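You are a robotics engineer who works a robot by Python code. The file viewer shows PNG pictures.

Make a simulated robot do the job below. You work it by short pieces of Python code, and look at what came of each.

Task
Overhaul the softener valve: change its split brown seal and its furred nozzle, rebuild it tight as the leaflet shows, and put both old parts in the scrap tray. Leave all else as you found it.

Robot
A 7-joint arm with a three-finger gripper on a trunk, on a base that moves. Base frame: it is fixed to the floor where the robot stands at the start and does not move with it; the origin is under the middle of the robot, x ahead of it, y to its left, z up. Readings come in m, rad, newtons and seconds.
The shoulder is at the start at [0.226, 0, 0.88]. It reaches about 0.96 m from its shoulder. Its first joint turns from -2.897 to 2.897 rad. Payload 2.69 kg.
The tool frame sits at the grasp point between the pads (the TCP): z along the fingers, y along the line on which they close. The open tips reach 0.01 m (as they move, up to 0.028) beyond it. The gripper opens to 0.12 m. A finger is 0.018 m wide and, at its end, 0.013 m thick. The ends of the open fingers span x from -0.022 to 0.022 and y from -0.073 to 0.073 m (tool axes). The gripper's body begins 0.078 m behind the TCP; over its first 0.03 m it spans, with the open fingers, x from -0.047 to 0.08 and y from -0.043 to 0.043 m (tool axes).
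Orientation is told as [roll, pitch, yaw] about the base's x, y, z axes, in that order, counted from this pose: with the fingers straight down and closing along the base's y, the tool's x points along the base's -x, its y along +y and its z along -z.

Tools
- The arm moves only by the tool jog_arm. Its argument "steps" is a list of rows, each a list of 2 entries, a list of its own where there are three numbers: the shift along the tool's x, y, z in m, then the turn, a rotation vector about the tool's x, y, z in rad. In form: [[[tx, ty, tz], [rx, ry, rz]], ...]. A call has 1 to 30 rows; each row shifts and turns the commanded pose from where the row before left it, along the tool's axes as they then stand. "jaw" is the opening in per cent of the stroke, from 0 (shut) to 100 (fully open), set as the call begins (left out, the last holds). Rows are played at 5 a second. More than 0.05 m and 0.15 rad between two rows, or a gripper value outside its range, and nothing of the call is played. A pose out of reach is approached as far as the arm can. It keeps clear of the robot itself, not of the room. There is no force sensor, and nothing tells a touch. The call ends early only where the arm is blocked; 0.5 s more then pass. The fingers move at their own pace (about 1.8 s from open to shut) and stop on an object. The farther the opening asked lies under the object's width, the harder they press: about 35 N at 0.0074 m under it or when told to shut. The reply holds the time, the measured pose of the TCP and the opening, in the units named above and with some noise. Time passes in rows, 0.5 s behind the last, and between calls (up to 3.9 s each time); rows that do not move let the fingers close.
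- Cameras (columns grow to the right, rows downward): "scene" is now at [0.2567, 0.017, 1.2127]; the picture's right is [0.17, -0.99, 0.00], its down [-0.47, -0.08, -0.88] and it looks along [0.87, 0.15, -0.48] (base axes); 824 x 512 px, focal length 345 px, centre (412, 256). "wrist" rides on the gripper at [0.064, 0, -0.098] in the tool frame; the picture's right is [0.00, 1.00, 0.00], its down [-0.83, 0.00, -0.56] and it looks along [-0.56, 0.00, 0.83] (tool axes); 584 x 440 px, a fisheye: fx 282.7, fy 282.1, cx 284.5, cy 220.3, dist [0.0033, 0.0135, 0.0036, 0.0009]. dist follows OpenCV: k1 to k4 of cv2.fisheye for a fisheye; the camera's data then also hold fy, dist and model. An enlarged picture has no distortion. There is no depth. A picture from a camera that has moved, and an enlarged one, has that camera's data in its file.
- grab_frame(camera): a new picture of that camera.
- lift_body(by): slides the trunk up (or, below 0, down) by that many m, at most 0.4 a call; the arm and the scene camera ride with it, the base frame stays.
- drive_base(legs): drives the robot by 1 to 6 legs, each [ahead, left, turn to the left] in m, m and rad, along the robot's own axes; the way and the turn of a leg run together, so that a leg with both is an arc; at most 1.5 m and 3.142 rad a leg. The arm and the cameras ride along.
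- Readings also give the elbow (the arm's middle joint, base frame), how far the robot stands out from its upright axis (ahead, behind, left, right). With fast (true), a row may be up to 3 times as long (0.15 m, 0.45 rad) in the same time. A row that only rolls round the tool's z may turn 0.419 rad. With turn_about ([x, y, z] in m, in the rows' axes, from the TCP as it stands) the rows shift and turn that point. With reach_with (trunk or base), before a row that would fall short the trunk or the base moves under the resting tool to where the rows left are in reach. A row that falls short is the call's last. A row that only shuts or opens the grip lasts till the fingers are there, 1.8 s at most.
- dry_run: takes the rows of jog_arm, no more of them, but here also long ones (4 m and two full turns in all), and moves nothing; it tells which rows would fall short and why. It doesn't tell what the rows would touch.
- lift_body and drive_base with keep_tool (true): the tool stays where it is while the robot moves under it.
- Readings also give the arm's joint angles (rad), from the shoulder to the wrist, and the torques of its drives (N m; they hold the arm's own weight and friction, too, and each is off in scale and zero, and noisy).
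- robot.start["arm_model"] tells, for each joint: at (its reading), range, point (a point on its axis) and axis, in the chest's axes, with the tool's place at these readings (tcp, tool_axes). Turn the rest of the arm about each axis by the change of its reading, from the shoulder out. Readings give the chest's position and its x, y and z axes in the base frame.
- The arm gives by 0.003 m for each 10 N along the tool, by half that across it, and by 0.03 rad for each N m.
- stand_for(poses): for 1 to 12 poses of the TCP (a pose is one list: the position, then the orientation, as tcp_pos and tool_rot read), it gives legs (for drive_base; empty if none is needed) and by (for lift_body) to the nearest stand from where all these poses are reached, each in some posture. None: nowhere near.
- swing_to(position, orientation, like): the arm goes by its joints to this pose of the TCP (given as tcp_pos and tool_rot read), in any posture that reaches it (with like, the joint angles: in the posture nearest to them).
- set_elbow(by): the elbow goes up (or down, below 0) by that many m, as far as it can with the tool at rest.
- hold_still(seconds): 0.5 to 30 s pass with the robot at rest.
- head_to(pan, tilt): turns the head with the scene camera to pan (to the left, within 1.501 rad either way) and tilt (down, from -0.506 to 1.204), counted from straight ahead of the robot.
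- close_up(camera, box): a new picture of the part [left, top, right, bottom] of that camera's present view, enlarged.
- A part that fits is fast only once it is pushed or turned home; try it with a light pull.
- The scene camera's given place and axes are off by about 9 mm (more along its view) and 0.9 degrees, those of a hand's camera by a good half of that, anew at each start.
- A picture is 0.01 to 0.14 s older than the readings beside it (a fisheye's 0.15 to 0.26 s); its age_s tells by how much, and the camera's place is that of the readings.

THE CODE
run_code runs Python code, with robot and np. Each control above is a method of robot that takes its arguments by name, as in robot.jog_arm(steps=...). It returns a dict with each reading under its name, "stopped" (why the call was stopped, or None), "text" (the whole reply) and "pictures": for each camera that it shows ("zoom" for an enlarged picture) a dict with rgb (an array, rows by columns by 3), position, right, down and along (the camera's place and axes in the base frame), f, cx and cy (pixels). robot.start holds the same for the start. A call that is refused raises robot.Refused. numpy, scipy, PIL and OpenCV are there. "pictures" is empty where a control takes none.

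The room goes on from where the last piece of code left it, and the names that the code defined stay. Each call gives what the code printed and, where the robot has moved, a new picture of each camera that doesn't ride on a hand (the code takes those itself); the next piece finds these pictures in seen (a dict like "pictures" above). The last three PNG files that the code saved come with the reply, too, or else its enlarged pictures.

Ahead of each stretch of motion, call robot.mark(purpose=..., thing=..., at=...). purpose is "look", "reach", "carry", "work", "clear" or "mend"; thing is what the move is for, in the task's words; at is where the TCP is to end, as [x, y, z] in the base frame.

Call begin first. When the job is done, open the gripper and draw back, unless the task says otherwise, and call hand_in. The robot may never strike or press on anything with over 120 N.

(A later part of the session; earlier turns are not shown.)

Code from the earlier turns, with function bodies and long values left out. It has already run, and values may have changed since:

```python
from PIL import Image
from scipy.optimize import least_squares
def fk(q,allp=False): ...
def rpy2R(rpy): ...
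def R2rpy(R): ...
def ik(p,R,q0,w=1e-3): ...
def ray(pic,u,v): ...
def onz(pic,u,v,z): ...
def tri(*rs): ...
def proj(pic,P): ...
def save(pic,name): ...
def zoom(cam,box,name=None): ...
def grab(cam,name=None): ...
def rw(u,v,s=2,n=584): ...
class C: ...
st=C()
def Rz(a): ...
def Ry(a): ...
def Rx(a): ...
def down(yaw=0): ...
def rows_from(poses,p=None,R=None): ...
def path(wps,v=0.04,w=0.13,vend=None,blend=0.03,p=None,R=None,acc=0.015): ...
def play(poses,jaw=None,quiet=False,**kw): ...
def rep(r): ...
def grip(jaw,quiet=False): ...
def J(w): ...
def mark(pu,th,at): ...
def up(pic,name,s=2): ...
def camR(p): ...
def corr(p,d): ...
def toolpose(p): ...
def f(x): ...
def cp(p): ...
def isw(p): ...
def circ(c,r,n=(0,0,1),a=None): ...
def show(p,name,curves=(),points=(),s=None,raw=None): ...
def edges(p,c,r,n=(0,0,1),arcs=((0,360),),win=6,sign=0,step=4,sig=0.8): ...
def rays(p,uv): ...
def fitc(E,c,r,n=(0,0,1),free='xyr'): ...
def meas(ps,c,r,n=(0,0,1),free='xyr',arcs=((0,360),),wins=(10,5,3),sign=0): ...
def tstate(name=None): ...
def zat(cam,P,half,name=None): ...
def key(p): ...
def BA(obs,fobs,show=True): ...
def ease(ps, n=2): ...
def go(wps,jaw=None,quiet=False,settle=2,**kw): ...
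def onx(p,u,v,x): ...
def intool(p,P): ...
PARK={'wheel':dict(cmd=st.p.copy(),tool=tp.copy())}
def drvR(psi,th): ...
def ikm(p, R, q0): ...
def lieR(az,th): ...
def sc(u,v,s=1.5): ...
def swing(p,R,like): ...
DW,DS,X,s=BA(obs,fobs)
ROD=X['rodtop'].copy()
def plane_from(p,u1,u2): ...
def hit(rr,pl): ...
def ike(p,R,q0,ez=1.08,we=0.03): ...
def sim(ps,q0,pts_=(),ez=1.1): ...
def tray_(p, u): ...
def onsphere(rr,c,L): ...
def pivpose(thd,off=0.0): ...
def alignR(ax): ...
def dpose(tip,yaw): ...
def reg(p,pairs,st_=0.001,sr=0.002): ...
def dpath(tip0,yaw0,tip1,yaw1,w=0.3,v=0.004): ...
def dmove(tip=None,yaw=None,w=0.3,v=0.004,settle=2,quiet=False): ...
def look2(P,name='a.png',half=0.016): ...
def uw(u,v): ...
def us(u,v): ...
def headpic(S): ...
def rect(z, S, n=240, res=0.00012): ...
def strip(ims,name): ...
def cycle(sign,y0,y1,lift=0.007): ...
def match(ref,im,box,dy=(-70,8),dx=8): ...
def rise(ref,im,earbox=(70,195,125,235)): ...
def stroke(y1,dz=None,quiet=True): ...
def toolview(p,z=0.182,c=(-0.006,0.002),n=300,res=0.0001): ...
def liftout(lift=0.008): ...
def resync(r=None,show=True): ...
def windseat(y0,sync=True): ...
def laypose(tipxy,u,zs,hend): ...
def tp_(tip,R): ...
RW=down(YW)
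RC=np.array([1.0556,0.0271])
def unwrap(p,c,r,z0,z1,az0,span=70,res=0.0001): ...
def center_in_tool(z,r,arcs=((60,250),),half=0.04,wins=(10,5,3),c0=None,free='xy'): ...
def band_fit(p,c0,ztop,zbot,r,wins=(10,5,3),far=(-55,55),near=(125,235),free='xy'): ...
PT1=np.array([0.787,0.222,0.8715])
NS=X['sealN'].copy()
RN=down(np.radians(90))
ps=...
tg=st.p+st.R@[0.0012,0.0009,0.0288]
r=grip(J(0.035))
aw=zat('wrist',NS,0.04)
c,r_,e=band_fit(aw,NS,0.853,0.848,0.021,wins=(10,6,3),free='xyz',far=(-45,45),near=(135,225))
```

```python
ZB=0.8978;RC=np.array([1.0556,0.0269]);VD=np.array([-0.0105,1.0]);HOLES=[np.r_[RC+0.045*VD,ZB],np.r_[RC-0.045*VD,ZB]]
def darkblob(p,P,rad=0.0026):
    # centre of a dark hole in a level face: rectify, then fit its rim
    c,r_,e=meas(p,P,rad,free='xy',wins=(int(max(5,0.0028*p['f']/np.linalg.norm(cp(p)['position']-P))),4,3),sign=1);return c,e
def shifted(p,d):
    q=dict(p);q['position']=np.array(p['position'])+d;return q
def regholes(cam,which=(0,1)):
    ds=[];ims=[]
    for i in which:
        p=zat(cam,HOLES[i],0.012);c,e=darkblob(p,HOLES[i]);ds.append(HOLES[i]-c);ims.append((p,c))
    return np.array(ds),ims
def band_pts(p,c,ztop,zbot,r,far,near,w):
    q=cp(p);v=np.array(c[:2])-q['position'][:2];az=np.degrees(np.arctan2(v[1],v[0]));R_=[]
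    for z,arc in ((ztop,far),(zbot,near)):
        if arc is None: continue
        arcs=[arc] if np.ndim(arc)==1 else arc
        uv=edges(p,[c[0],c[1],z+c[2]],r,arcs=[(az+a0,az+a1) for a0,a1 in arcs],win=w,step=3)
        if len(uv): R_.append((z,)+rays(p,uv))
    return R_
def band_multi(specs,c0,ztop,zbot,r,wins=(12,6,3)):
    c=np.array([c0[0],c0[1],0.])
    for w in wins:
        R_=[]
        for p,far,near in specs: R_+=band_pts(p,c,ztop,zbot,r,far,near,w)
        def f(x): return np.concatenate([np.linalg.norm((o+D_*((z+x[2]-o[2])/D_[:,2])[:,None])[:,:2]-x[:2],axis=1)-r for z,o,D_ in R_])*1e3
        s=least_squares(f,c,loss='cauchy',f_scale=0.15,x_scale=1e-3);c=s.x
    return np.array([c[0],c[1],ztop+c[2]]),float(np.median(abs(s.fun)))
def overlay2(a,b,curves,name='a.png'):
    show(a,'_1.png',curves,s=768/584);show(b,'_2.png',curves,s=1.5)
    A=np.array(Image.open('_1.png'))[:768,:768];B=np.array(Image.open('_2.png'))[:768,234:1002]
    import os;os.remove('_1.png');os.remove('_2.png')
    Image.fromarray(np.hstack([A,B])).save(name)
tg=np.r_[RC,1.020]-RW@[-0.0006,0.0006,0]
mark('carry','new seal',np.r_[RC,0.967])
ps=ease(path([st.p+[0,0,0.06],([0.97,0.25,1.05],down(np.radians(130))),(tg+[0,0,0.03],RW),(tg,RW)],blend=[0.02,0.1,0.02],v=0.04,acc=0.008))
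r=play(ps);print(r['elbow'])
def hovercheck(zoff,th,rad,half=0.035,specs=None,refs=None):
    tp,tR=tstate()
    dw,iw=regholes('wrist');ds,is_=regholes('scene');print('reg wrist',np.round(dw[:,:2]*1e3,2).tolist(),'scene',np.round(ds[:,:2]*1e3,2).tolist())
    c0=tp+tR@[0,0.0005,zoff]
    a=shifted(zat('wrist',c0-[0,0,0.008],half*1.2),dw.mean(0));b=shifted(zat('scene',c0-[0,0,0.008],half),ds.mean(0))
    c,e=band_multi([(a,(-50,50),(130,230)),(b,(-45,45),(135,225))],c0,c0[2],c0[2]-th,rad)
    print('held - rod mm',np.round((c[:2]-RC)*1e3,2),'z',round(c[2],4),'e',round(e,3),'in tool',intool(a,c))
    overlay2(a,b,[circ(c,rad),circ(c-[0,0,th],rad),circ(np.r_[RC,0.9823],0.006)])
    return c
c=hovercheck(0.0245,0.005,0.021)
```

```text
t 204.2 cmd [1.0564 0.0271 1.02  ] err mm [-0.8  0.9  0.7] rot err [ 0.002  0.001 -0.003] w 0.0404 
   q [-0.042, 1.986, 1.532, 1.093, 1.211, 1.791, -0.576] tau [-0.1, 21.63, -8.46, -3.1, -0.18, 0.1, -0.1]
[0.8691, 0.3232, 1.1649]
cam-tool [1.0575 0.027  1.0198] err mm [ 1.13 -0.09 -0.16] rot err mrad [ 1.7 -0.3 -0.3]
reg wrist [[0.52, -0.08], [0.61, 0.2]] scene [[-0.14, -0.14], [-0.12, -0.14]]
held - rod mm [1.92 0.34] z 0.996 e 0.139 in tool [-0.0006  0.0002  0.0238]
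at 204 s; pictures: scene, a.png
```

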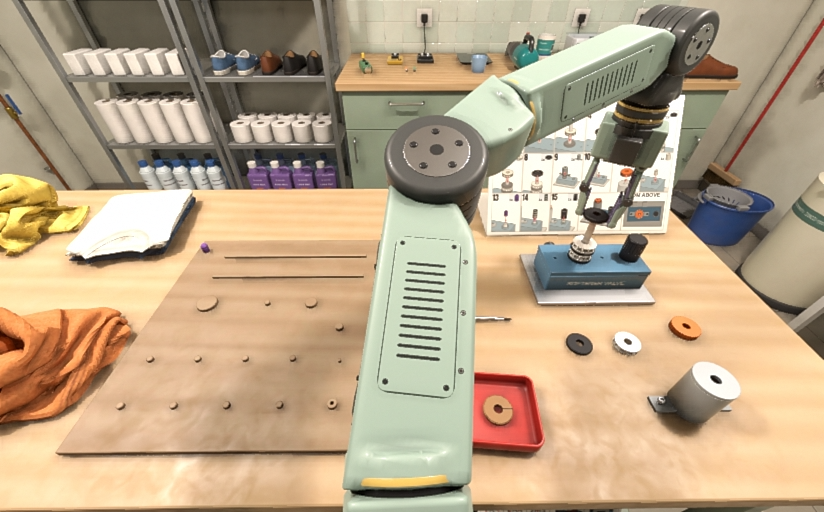

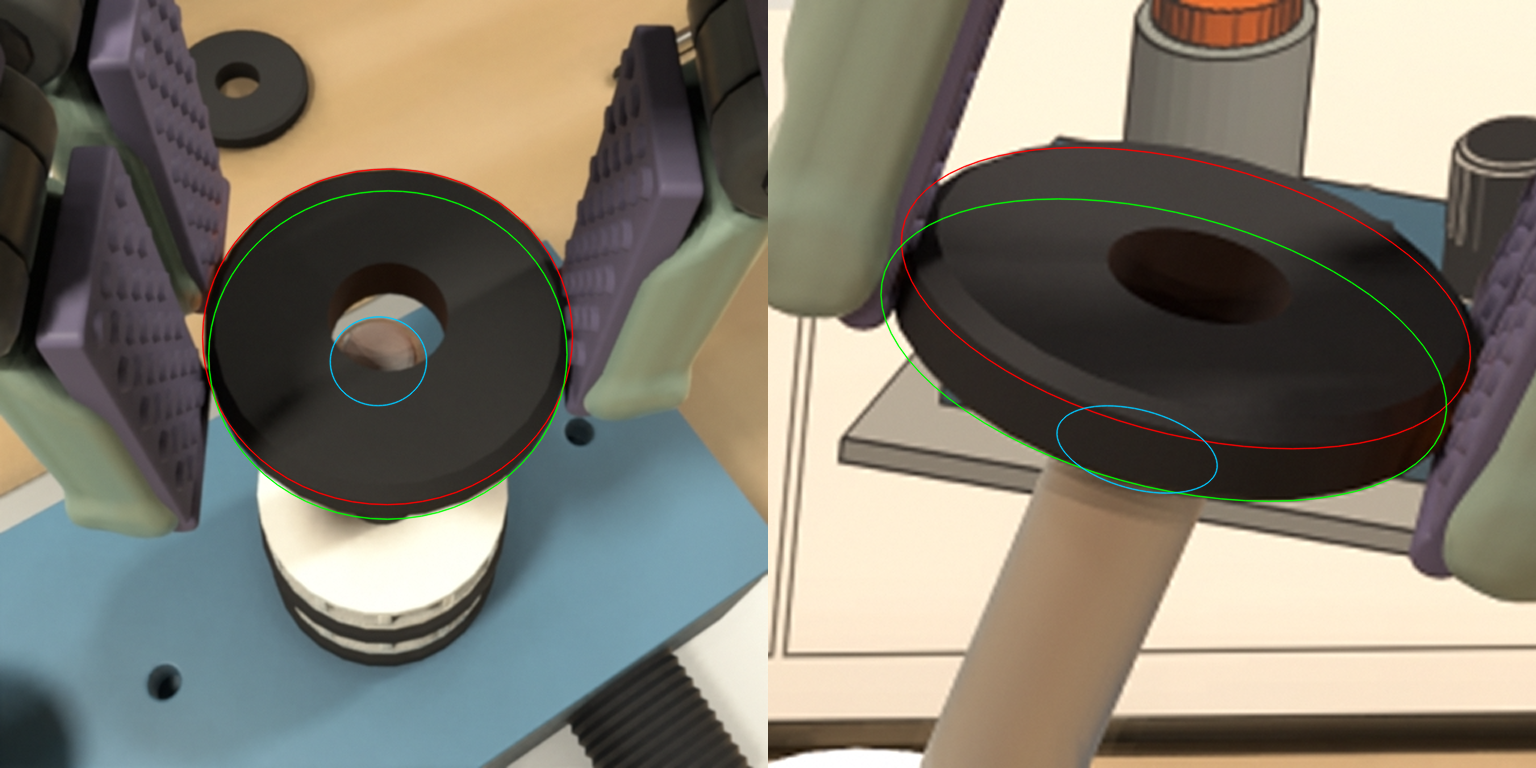

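```python
def start_on(c,dz=0.011):
    d=np.r_[RC-c[:2],0];p0=st.p+d
    r=go([p0-[0,0,0.002],p0-[0,0,dz]],v=0.003,blend=0.001,settle=1);return r
zc=c[2]
r=start_on(c);zc-=0.011
a,b=look2(np.r_[RC,0.98],'a.png',half=0.03)
```

```text
t 205.4 cmd [1.0545 0.0268 1.009 ] err mm [ 0.4  1.5 -0.4] rot err [ 0.003  0.003 -0.003] w 0.0404 
   q [-0.056, 1.974, 1.536, 1.129, 1.215, 1.772, -0.592] tau [-0.51, 20.16, -8.78, -2.76, -0.23, 0.6, -0.08]
at 205 s; pictures: scene, a.png
```

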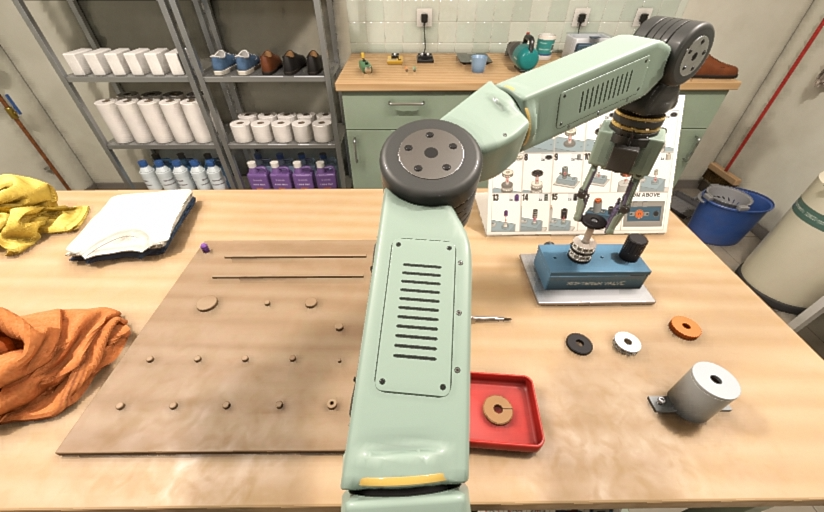

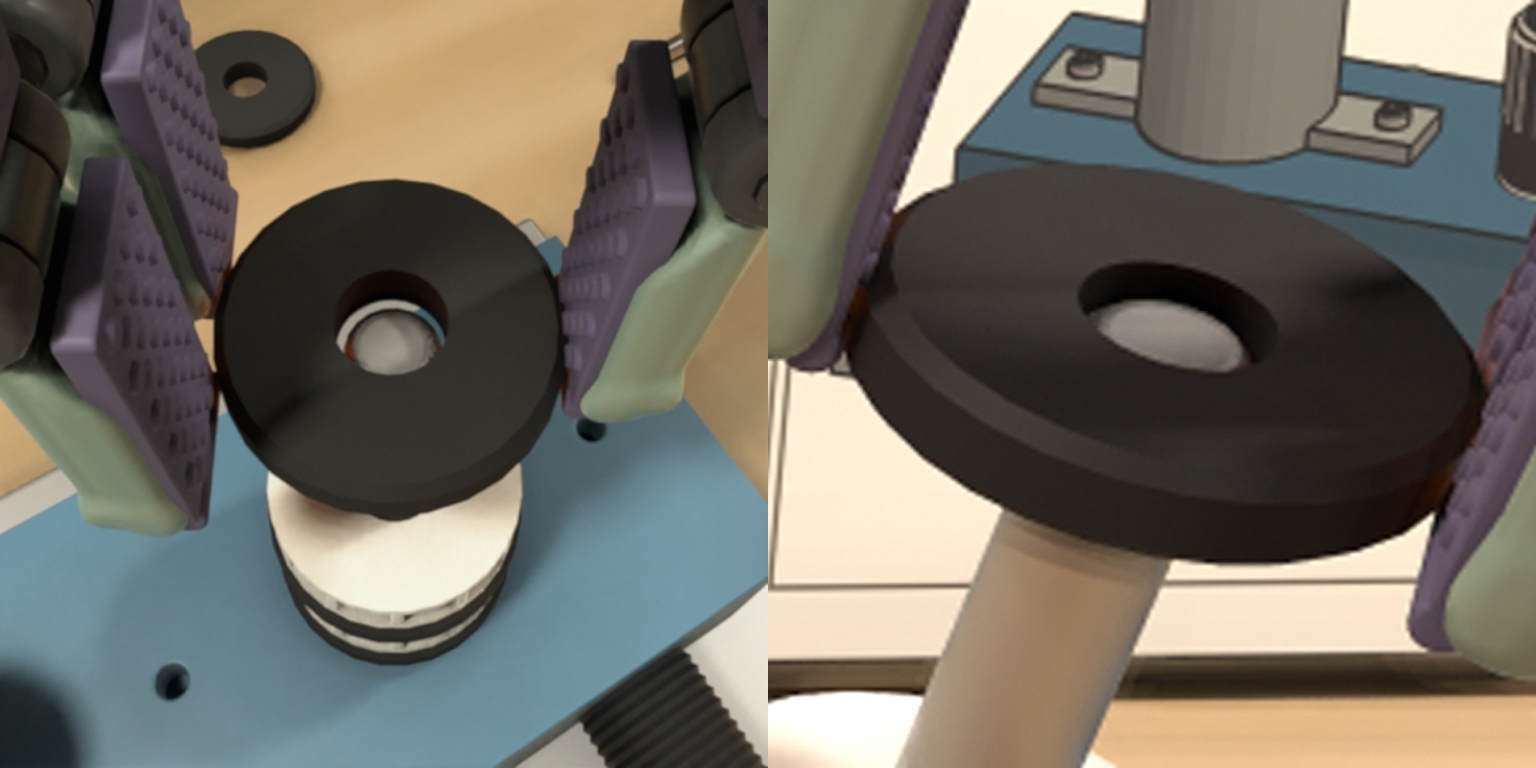

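```python
r=go([st.p-[0,0,zc-0.9422+0.0022]],v=0.012,acc=0.003)
bs=zat('scene',np.r_[RC,0.935],0.04,'a.png')
```

```text
t 207.1 cmd [1.0545 0.0268 0.964 ] err mm [-0.9  0.6  2.6] rot err [-0.002 -0.003 -0.001] w 0.0404 
   q [-0.089, 1.923, 1.56, 1.215, 1.243, 1.698, -0.627] tau [1.0, 19.06, -8.06, -1.98, -0.79, 0.74, -0.08]
at 207 s; pictures: scene, a.png
```

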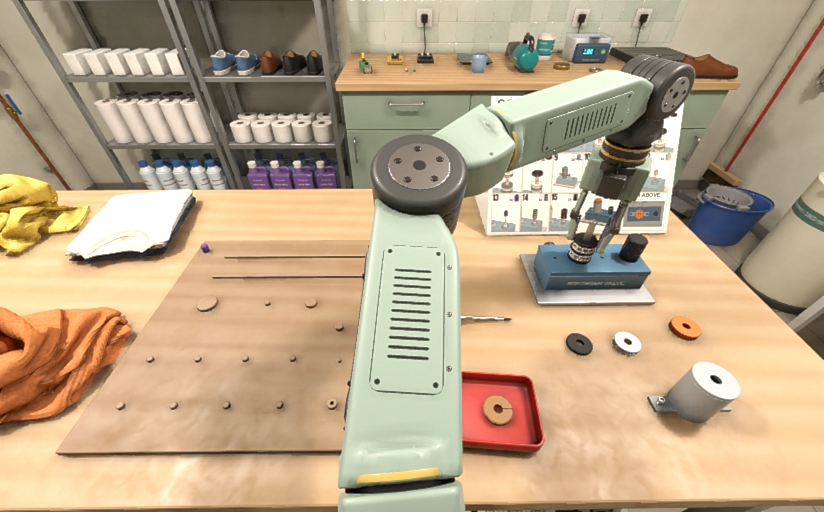

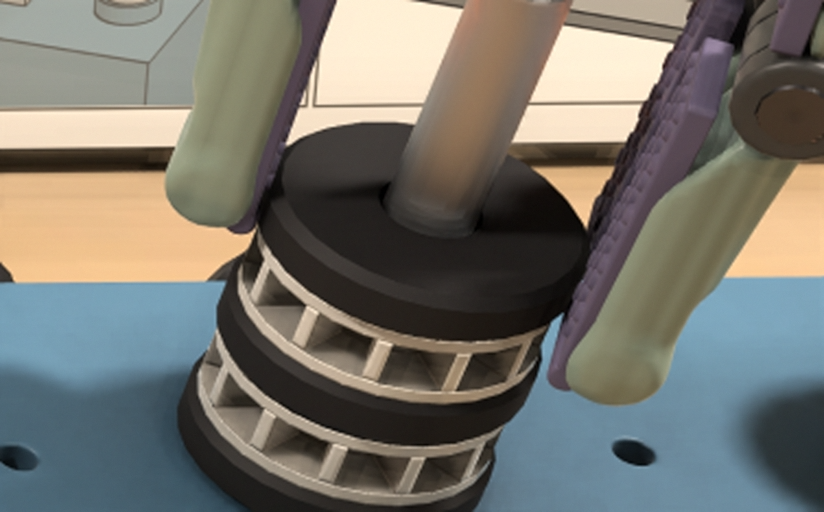

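```python
def stackview(name,z0=0.892,z1=0.972):
    p=zat('scene',ROD-[0,0,0.05],0.055);d,_=regholes('scene');return unwrap(shifted(p,d.mean(0)),RC,0.021,z0,z1,147)
v0=stackview('')
mark('work','new seal',st.p-[0,0,0.003])
r=go([st.p-[0,0,0.003]],v=0.003,settle=1)
v1=stackview('')
mark('clear','new seal',st.p+[0,0,0.07])
r=play([(st.p+[0,0,0.004],st.R)],quiet=True)
r=play([(st.p,st.R)],jaw=J(0.054),quiet=True)
v2=stackview('')
Image.fromarray(np.hstack([v0,v1,v2])).save('a.png')
PS=PARK['spacer']['cmd'].copy()
mark('reach','spacer',PS)
r=go([np.r_[st.p[:2],1.037],[0.95,0.0,1.02],PS+[0,0,0.05],PS+[0,0,0.0]],blend=[0.01,0.05,0.03],v=0.035,acc=0.007)
tp,tR=tstate()
aw=zat('wrist',PS-[0,0,0.02],0.04)
c,r_,e=band_fit(aw,PS,0.849,0.849,0.020,far=(-70,70),near=None,wins=(10,5,3));print(c,r_,e,intool(aw,c))
show(aw,'b.png',[circ(c,0.020)],s=1.2)
```

```text
t 207.7 cmd [1.0545 0.0268 0.961 ] err mm [-0.9  0.5  5.3] rot err [ 0.    -0.001 -0.001] w 0.0404 
   q [-0.086, 1.922, 1.56, 1.211, 1.243, 1.7, -0.623] tau [0.59, 16.89, -6.29, -1.91, -0.29, 0.34, -0.02]
t 212.1 cmd [ 0.9    -0.015   0.8675] err mm [-1.   1.3  0.6] rot err [ 0.001  0.002 -0.002] w 0.054 
   q [-0.11, 1.824, 1.571, 1.751, 1.319, 1.529, -1.112] tau [-0.17, 17.01, -9.92, -2.21, 0.05, -0.05, -0.07]
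cam-tool [ 0.8999 -0.0131  0.8688] err mm [-0.06  1.86  1.29] rot err mrad [ 2.8  3.6 -2.5]
[ 0.9004 -0.0139  0.849 ] 0.02 0.0469233444173045 [0.0009 0.0004 0.0198]
at 212 s; pictures: scene, a.png, b.png
```

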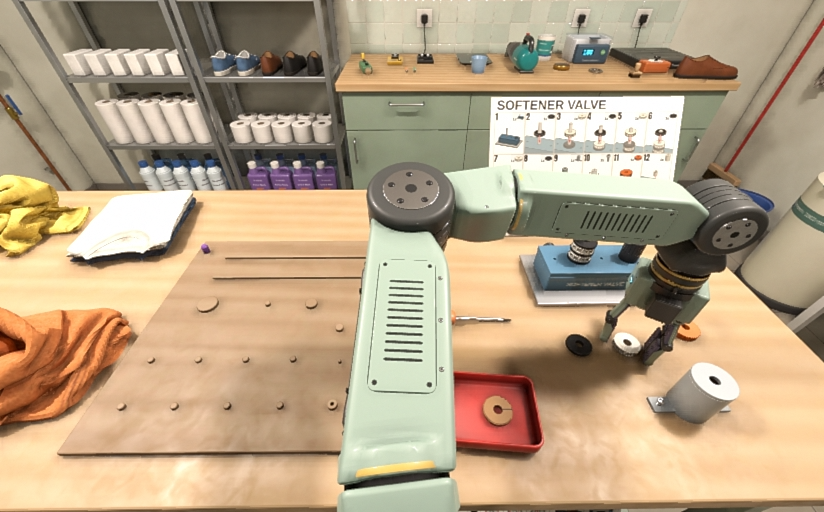

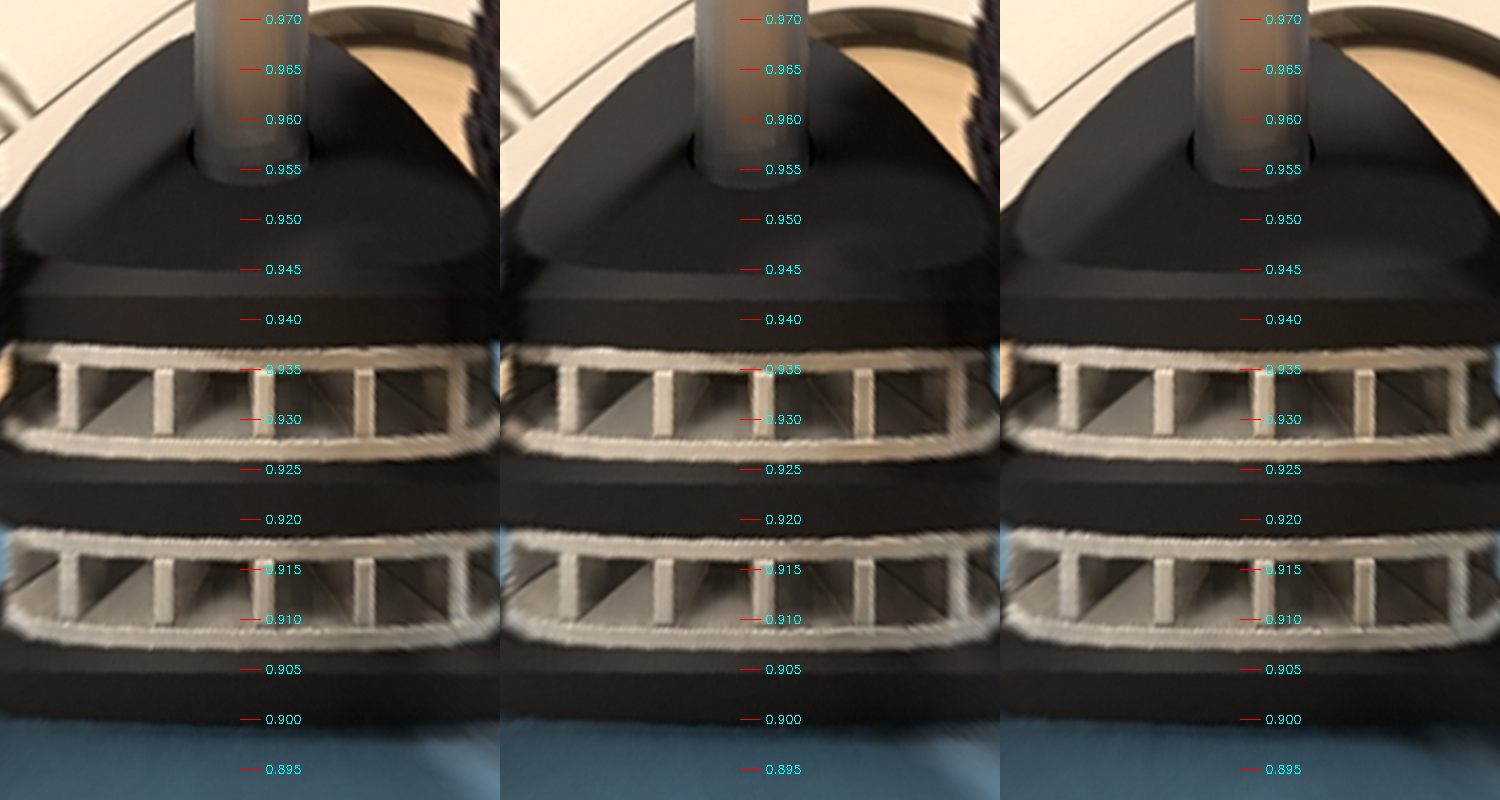

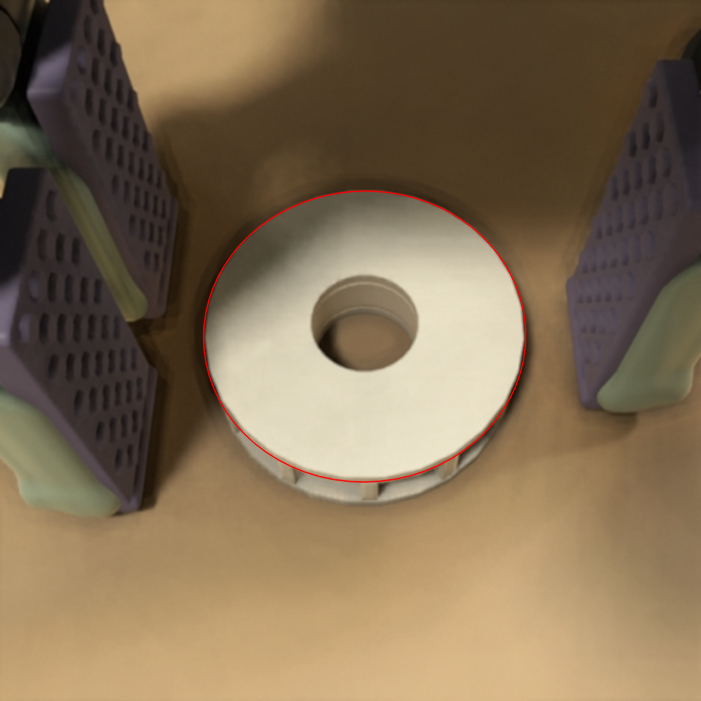

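```python
r=play([(st.p+[0,0,0.0005],st.R)],jaw=J(0.033),quiet=True);r=grip(J(0.033))
tg=np.array([1.0548,0.0268,1.0195])-RW@[0.001,0,0]
mark('carry','spacer',np.r_[RC,0.9745])
r=go([st.p+[0,0,0.06],[0.95,0.0,1.03],tg+[0,0,0.028],tg],blend=[0.02,0.06,0.02],v=0.035,acc=0.007)
c=hovercheck(0.0198,0.011,0.020)
```

```text
t 213.6 cmd [ 0.9   -0.015  0.868] err mm [-1.2  0.7  1.7] rot err [ 0.001  0.002 -0.002] w 0.0392 
   q [-0.11, 1.824, 1.569, 1.751, 1.318, 1.529, -1.112] tau [0.17, 17.23, -9.95, -2.89, -0.07, 0.02, -0.02]
t 216.9 cmd [1.0539 0.0273 1.0195] err mm [0.5 1.6 1.4] rot err [ 0.001  0.002 -0.002] w 0.0392 
   q [-0.047, 1.955, 1.478, 1.105, 1.258, 1.82, -0.592] tau [-0.22, 21.03, -8.14, -2.48, -0.09, -0.02, -0.09]
cam-tool [1.0544 0.0298 1.0227] err mm [0.44 2.49 3.2 ] rot err mrad [0.9 3.1 0.9]
reg wrist [[1.72, -0.97], [1.74, -0.49]] scene [[-0.03, -0.11], [-0.14, -0.15]]
held - rod mm [-0.85  1.07] z 1.0018 e 0.189 in tool [-0.0006  0.0016  0.0209]
at 217 s; pictures: scene, a.png
```

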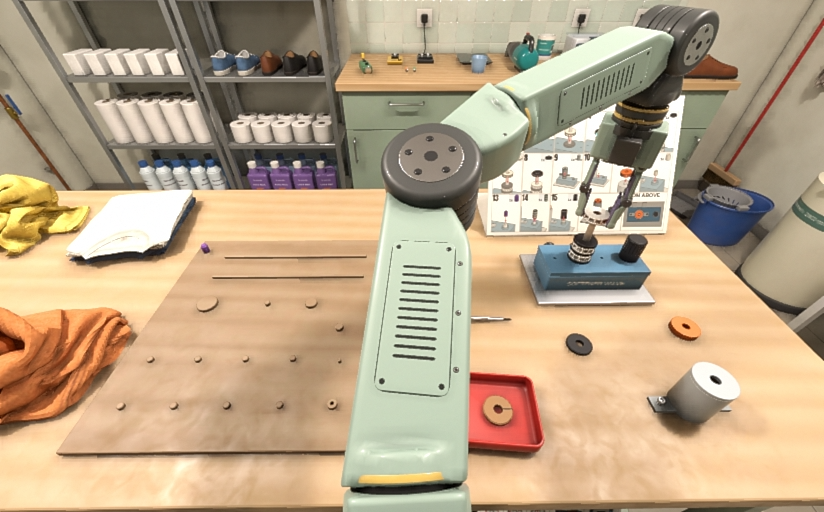

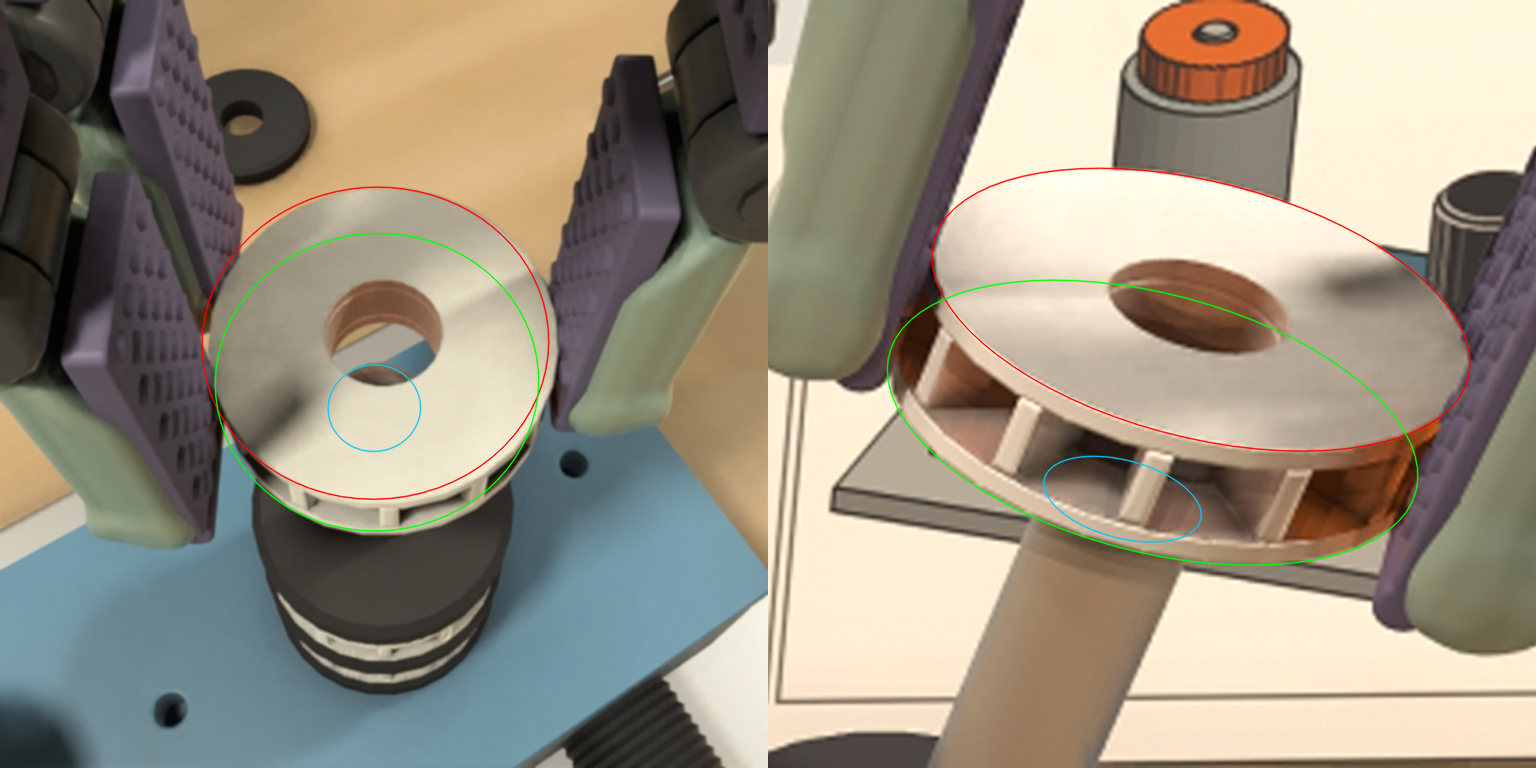

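```python
c[:2]+=[0.0002,0.0003];zc=c[2]
r=start_on(c,0.013);zc-=0.013
a,b=look2(np.r_[RC,0.98],'a.png',half=0.03)
```

```text
t 218.2 cmd [1.0546 0.0259 1.0065] err mm [ 0.4 -0.2  1.4] rot err [ 0.001  0.002 -0.002] w 0.0392 
   q [-0.051, 1.937, 1.487, 1.124, 1.267, 1.801, -0.6] tau [0.6, 21.21, -8.51, -3.13, -0.15, -0.14, -0.03]
at 218 s; pictures: scene, a.png
```

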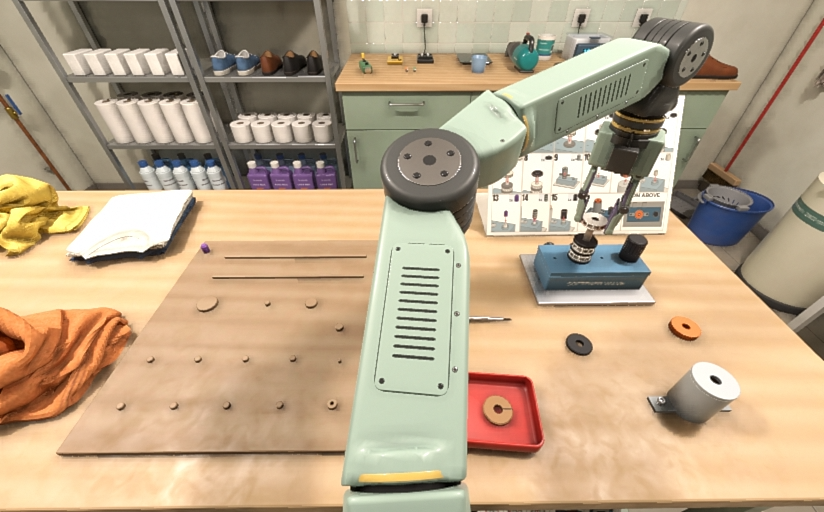

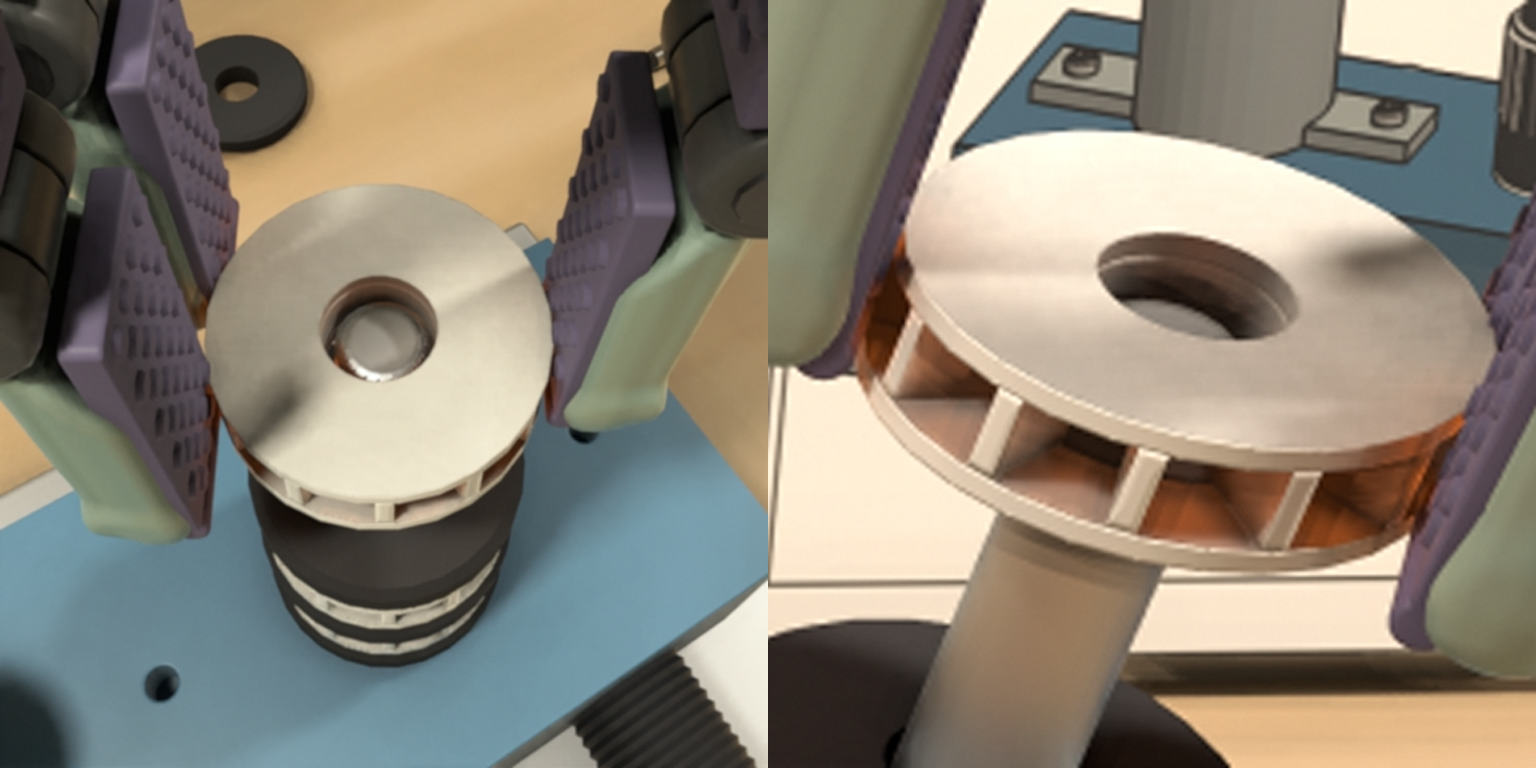

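```python
r=go([st.p-[0,0,zc-0.9548+0.004]],v=0.012,acc=0.003,settle=1)
mark('clear','spacer',st.p+[0,0,0.06])
r=play([(st.p+[0,0,0.004],st.R)],jaw=J(0.054),quiet=True);r=grip(J(0.054),quiet=True)
v2=stackview('');Image.fromarray(v2).save('a.png')
PS=PARK['seal']['cmd']+[0,0,0.0022]
mark('reach','top seal',PS)
r=go([np.r_[st.p[:2],1.037],[0.95,0.05,1.02],PS+[0,0,0.05],PS],blend=[0.01,0.05,0.03],v=0.035,acc=0.007)
tp,tR=tstate()
aw=zat('wrist',PS-[0,0,0.022],0.04)
c,r_,e=band_fit(aw,PS,0.8443,0.8393,0.021,wins=(10,5,3),far=(-45,45),near=(135,225));print(c,r_,e,intool(aw,c))
show(aw,'b.png',[circ(c,0.021),circ(c-[0,0,0.005],0.021)],s=1.2)
```

```text
t 219.5 cmd [1.0546 0.0259 0.9685] err mm [0.6 0.6 5.8] rot err [ 0.     0.    -0.002] w 0.0392 
   q [-0.075, 1.895, 1.508, 1.192, 1.288, 1.747, -0.628] tau [0.22, 17.06, -6.67, -1.41, -0.27, -0.06, -0.06]
t 223.8 cmd [0.9    0.065  0.8678] err mm [0.5 1.2 1. ] rot err [ 0.     0.    -0.002] w 0.0538 
   q [-0.337, 1.82, 1.522, 1.943, 1.319, 1.527, -1.082] tau [-0.45, 15.99, -9.83, -1.92, -0.23, -0.01, -0.1]
cam-tool [0.9018 0.0657 0.8677] err mm [ 1.76  0.69 -0.06] rot err mrad [ 0.1  0.6 -0.4]
[0.9006 0.0645 0.8443] 0.021 0.05402939976792767 [-0.0004  0.0016  0.0234]
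at 224 s; pictures: scene, a.png, b.png
```

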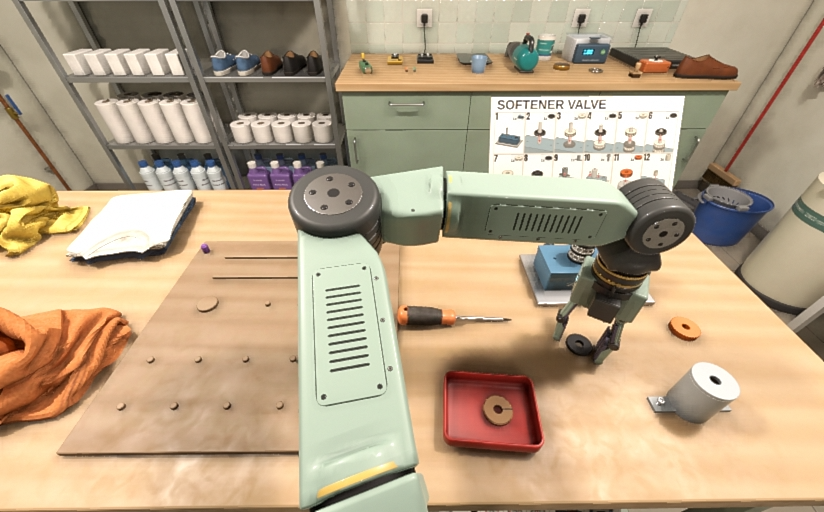

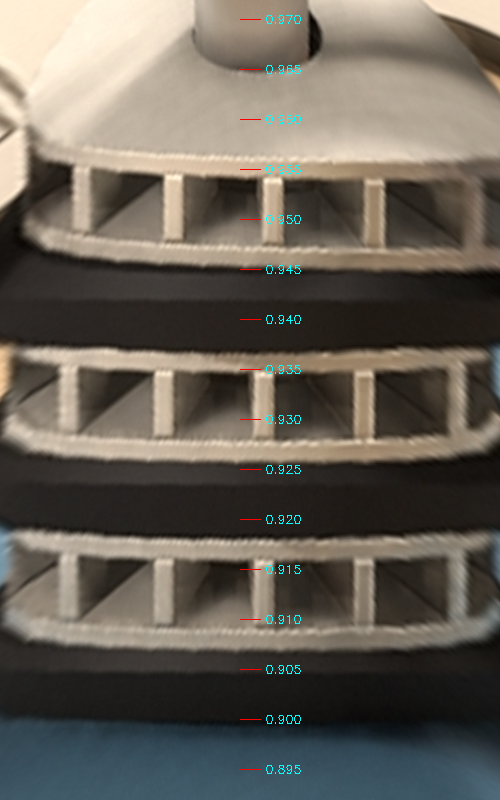

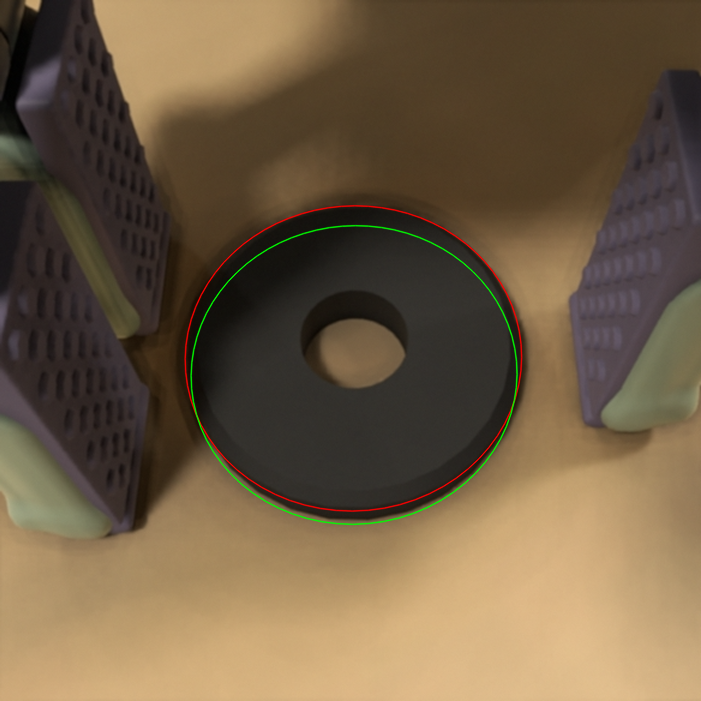

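```python
r=play([(st.p+[0,0,0.0007],st.R)],jaw=J(0.035),quiet=True);r=grip(J(0.035))
tg=np.array([1.0546,0.0264,1.0185])
mark('carry','top seal',np.r_[RC,0.985])
r=go([st.p+[0,0,0.06],[0.95,0.05,1.03],tg+[0,0,0.028],tg],blend=[0.02,0.06,0.02],v=0.035,acc=0.005)
c=hovercheck(0.024,0.005,0.021)
```

```text
t 225.3 cmd [0.9    0.065  0.8685] err mm [-0.2  0.7  1.5] rot err [ 0.     0.    -0.002] w 0.0406 
   q [-0.339, 1.822, 1.518, 1.943, 1.318, 1.529, -1.082] tau [0.18, 15.4, -10.31, -2.57, -0.04, 0.06, -0.09]
t 229.0 cmd [1.0546 0.0264 1.0185] err mm [-0.5  1.5  1. ] rot err [ 0.     0.    -0.002] w 0.0406 
   q [-0.045, 1.951, 1.473, 1.107, 1.265, 1.82, -0.595] tau [0.25, 21.62, -8.61, -2.59, -0.12, 0.04, -0.05]
cam-tool [1.0549 0.0274 1.0202] err mm [0.27 0.97 1.73] rot err mrad [ 0.   0.5 -0.2]
reg wrist [[0.39, 0.07], [0.37, -0.47]] scene [[-0.0, -0.08], [0.03, -0.11]]
held - rod mm [-1.4  -0.04] z 0.9952 e 0.133 in tool [-0.0007  0.0008  0.025 ]
at 229 s; pictures: scene, a.png
```

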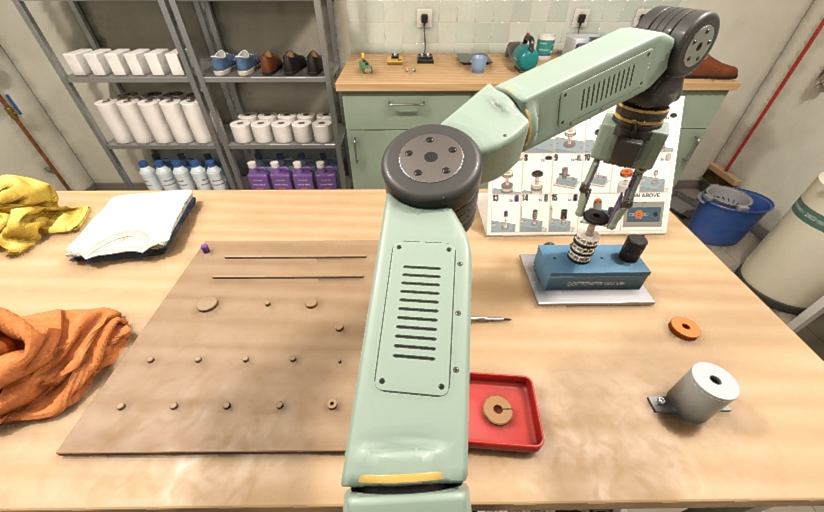

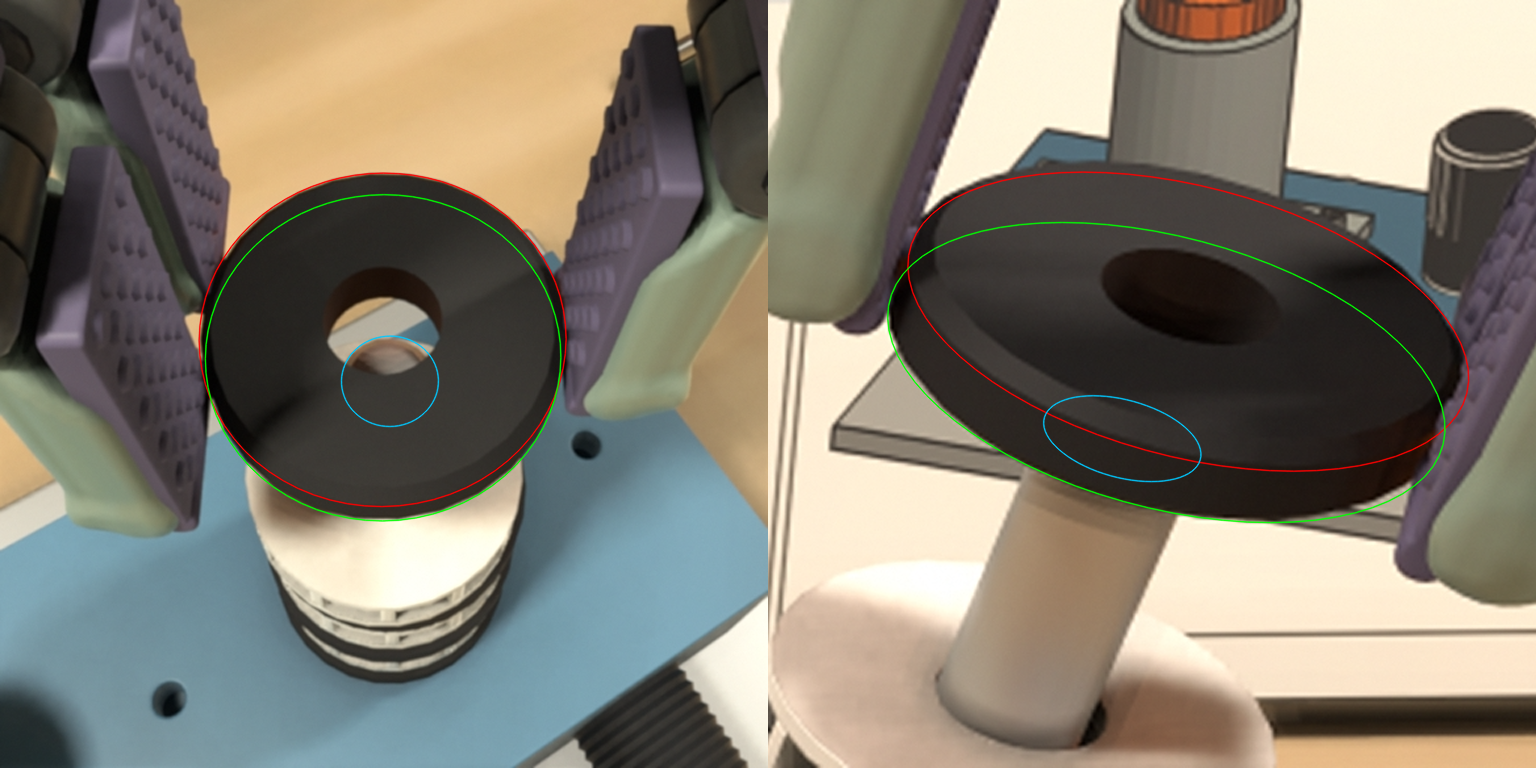

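```python
c[0]+=0.0004;zc=c[2]+0.0004
r=start_on(c,0.011);zc-=0.011
a,b=look2(np.r_[RC,0.98],'a.png',half=0.03)
```

```text
t 230.1 cmd [1.0556 0.0264 1.0075] err mm [0.1 0.8 1.1] rot err [ 0.     0.    -0.002] w 0.0406 
   q [-0.052, 1.936, 1.48, 1.124, 1.272, 1.805, -0.602] tau [-0.51, 21.01, -7.82, -2.26, -0.06, 0.0, -0.06]
at 230 s; pictures: scene, a.png
```

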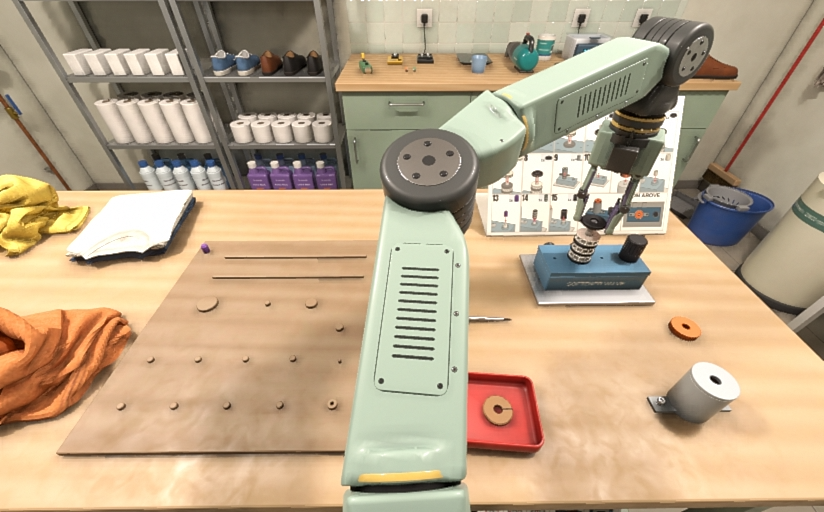

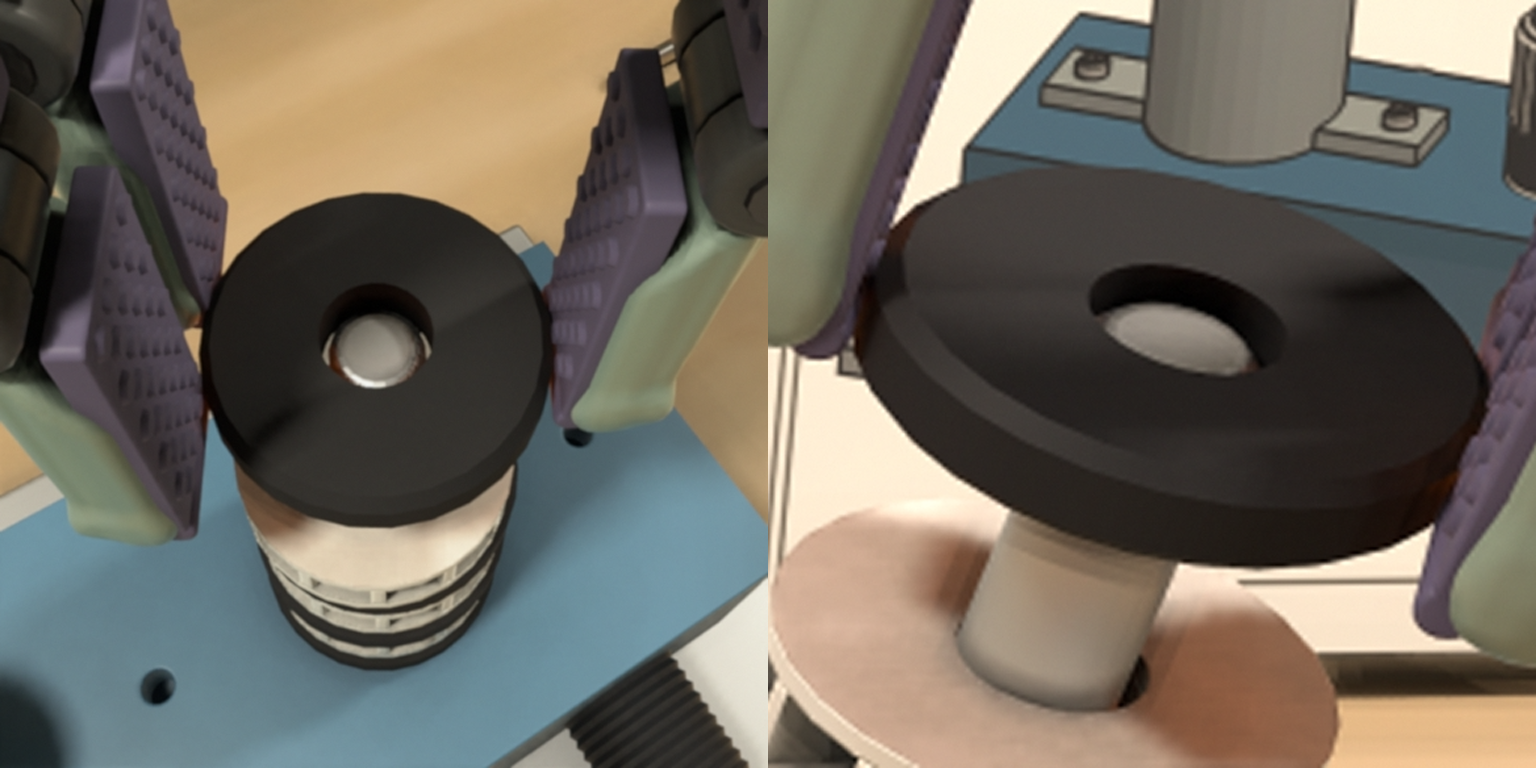

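```python
r=go([st.p-[0,0,zc-0.961+0.004]],v=0.01,acc=0.003,settle=1)
mark('clear','top seal',st.p+[0,0,0.05])
r=play([(st.p+[0,0,0.004],st.R)],jaw=J(0.068),quiet=True);r=grip(J(0.068),quiet=True)
v2=stackview('');Image.fromarray(v2).save('a.png')
PS=PARK['cover']['cmd']+[0,0,0.0005]
mark('reach','cover',PS)
r=go([np.r_[st.p[:2],1.037],[0.9,-0.03,1.03],PS+[0,0,0.07],PS],blend=[0.01,0.06,0.03],v=0.035,acc=0.007)
tp,tR=tstate()
aw=zat('wrist',PS-[0,0,0.01],0.045)
c,r_,e=meas(aw,np.r_[PS[:2],0.910],0.027,free='xyz',wins=(12,6,3));print(c,r_,e,intool(aw,c))
show(aw,'b.png',[circ(c,0.027)],s=1.2)
```

```text
t 231.2 cmd [1.0556 0.0264 0.9799] err mm [-0.1  1.4  6.6] rot err [-0.003 -0.002  0.   ] w 0.0406 
   q [-0.072, 1.906, 1.494, 1.173, 1.286, 1.765, -0.62] tau [0.69, 17.56, -6.32, -1.59, -0.26, 0.06, -0.04]
t 235.8 cmd [ 0.8   -0.06   0.909] err mm [0.5 1.5 2.4] rot err [-0.002  0.     0.   ] w 0.0678 
   q [0.045, 1.864, 1.471, 1.824, 1.262, 1.59, -1.363] tau [-0.46, 16.38, -10.34, -2.93, -0.08, -0.06, -0.08]
cam-tool [ 0.8015 -0.0602  0.9107] err mm [ 1.46 -0.25  1.7 ] rot err mrad [-1.1  0.5 -0.2]
[ 0.7982 -0.0586  0.9089] 0.027 0.05557051167457555 [-0.0037  0.0002  0.0018]
at 236 s; pictures: scene, a.png, b.png
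```

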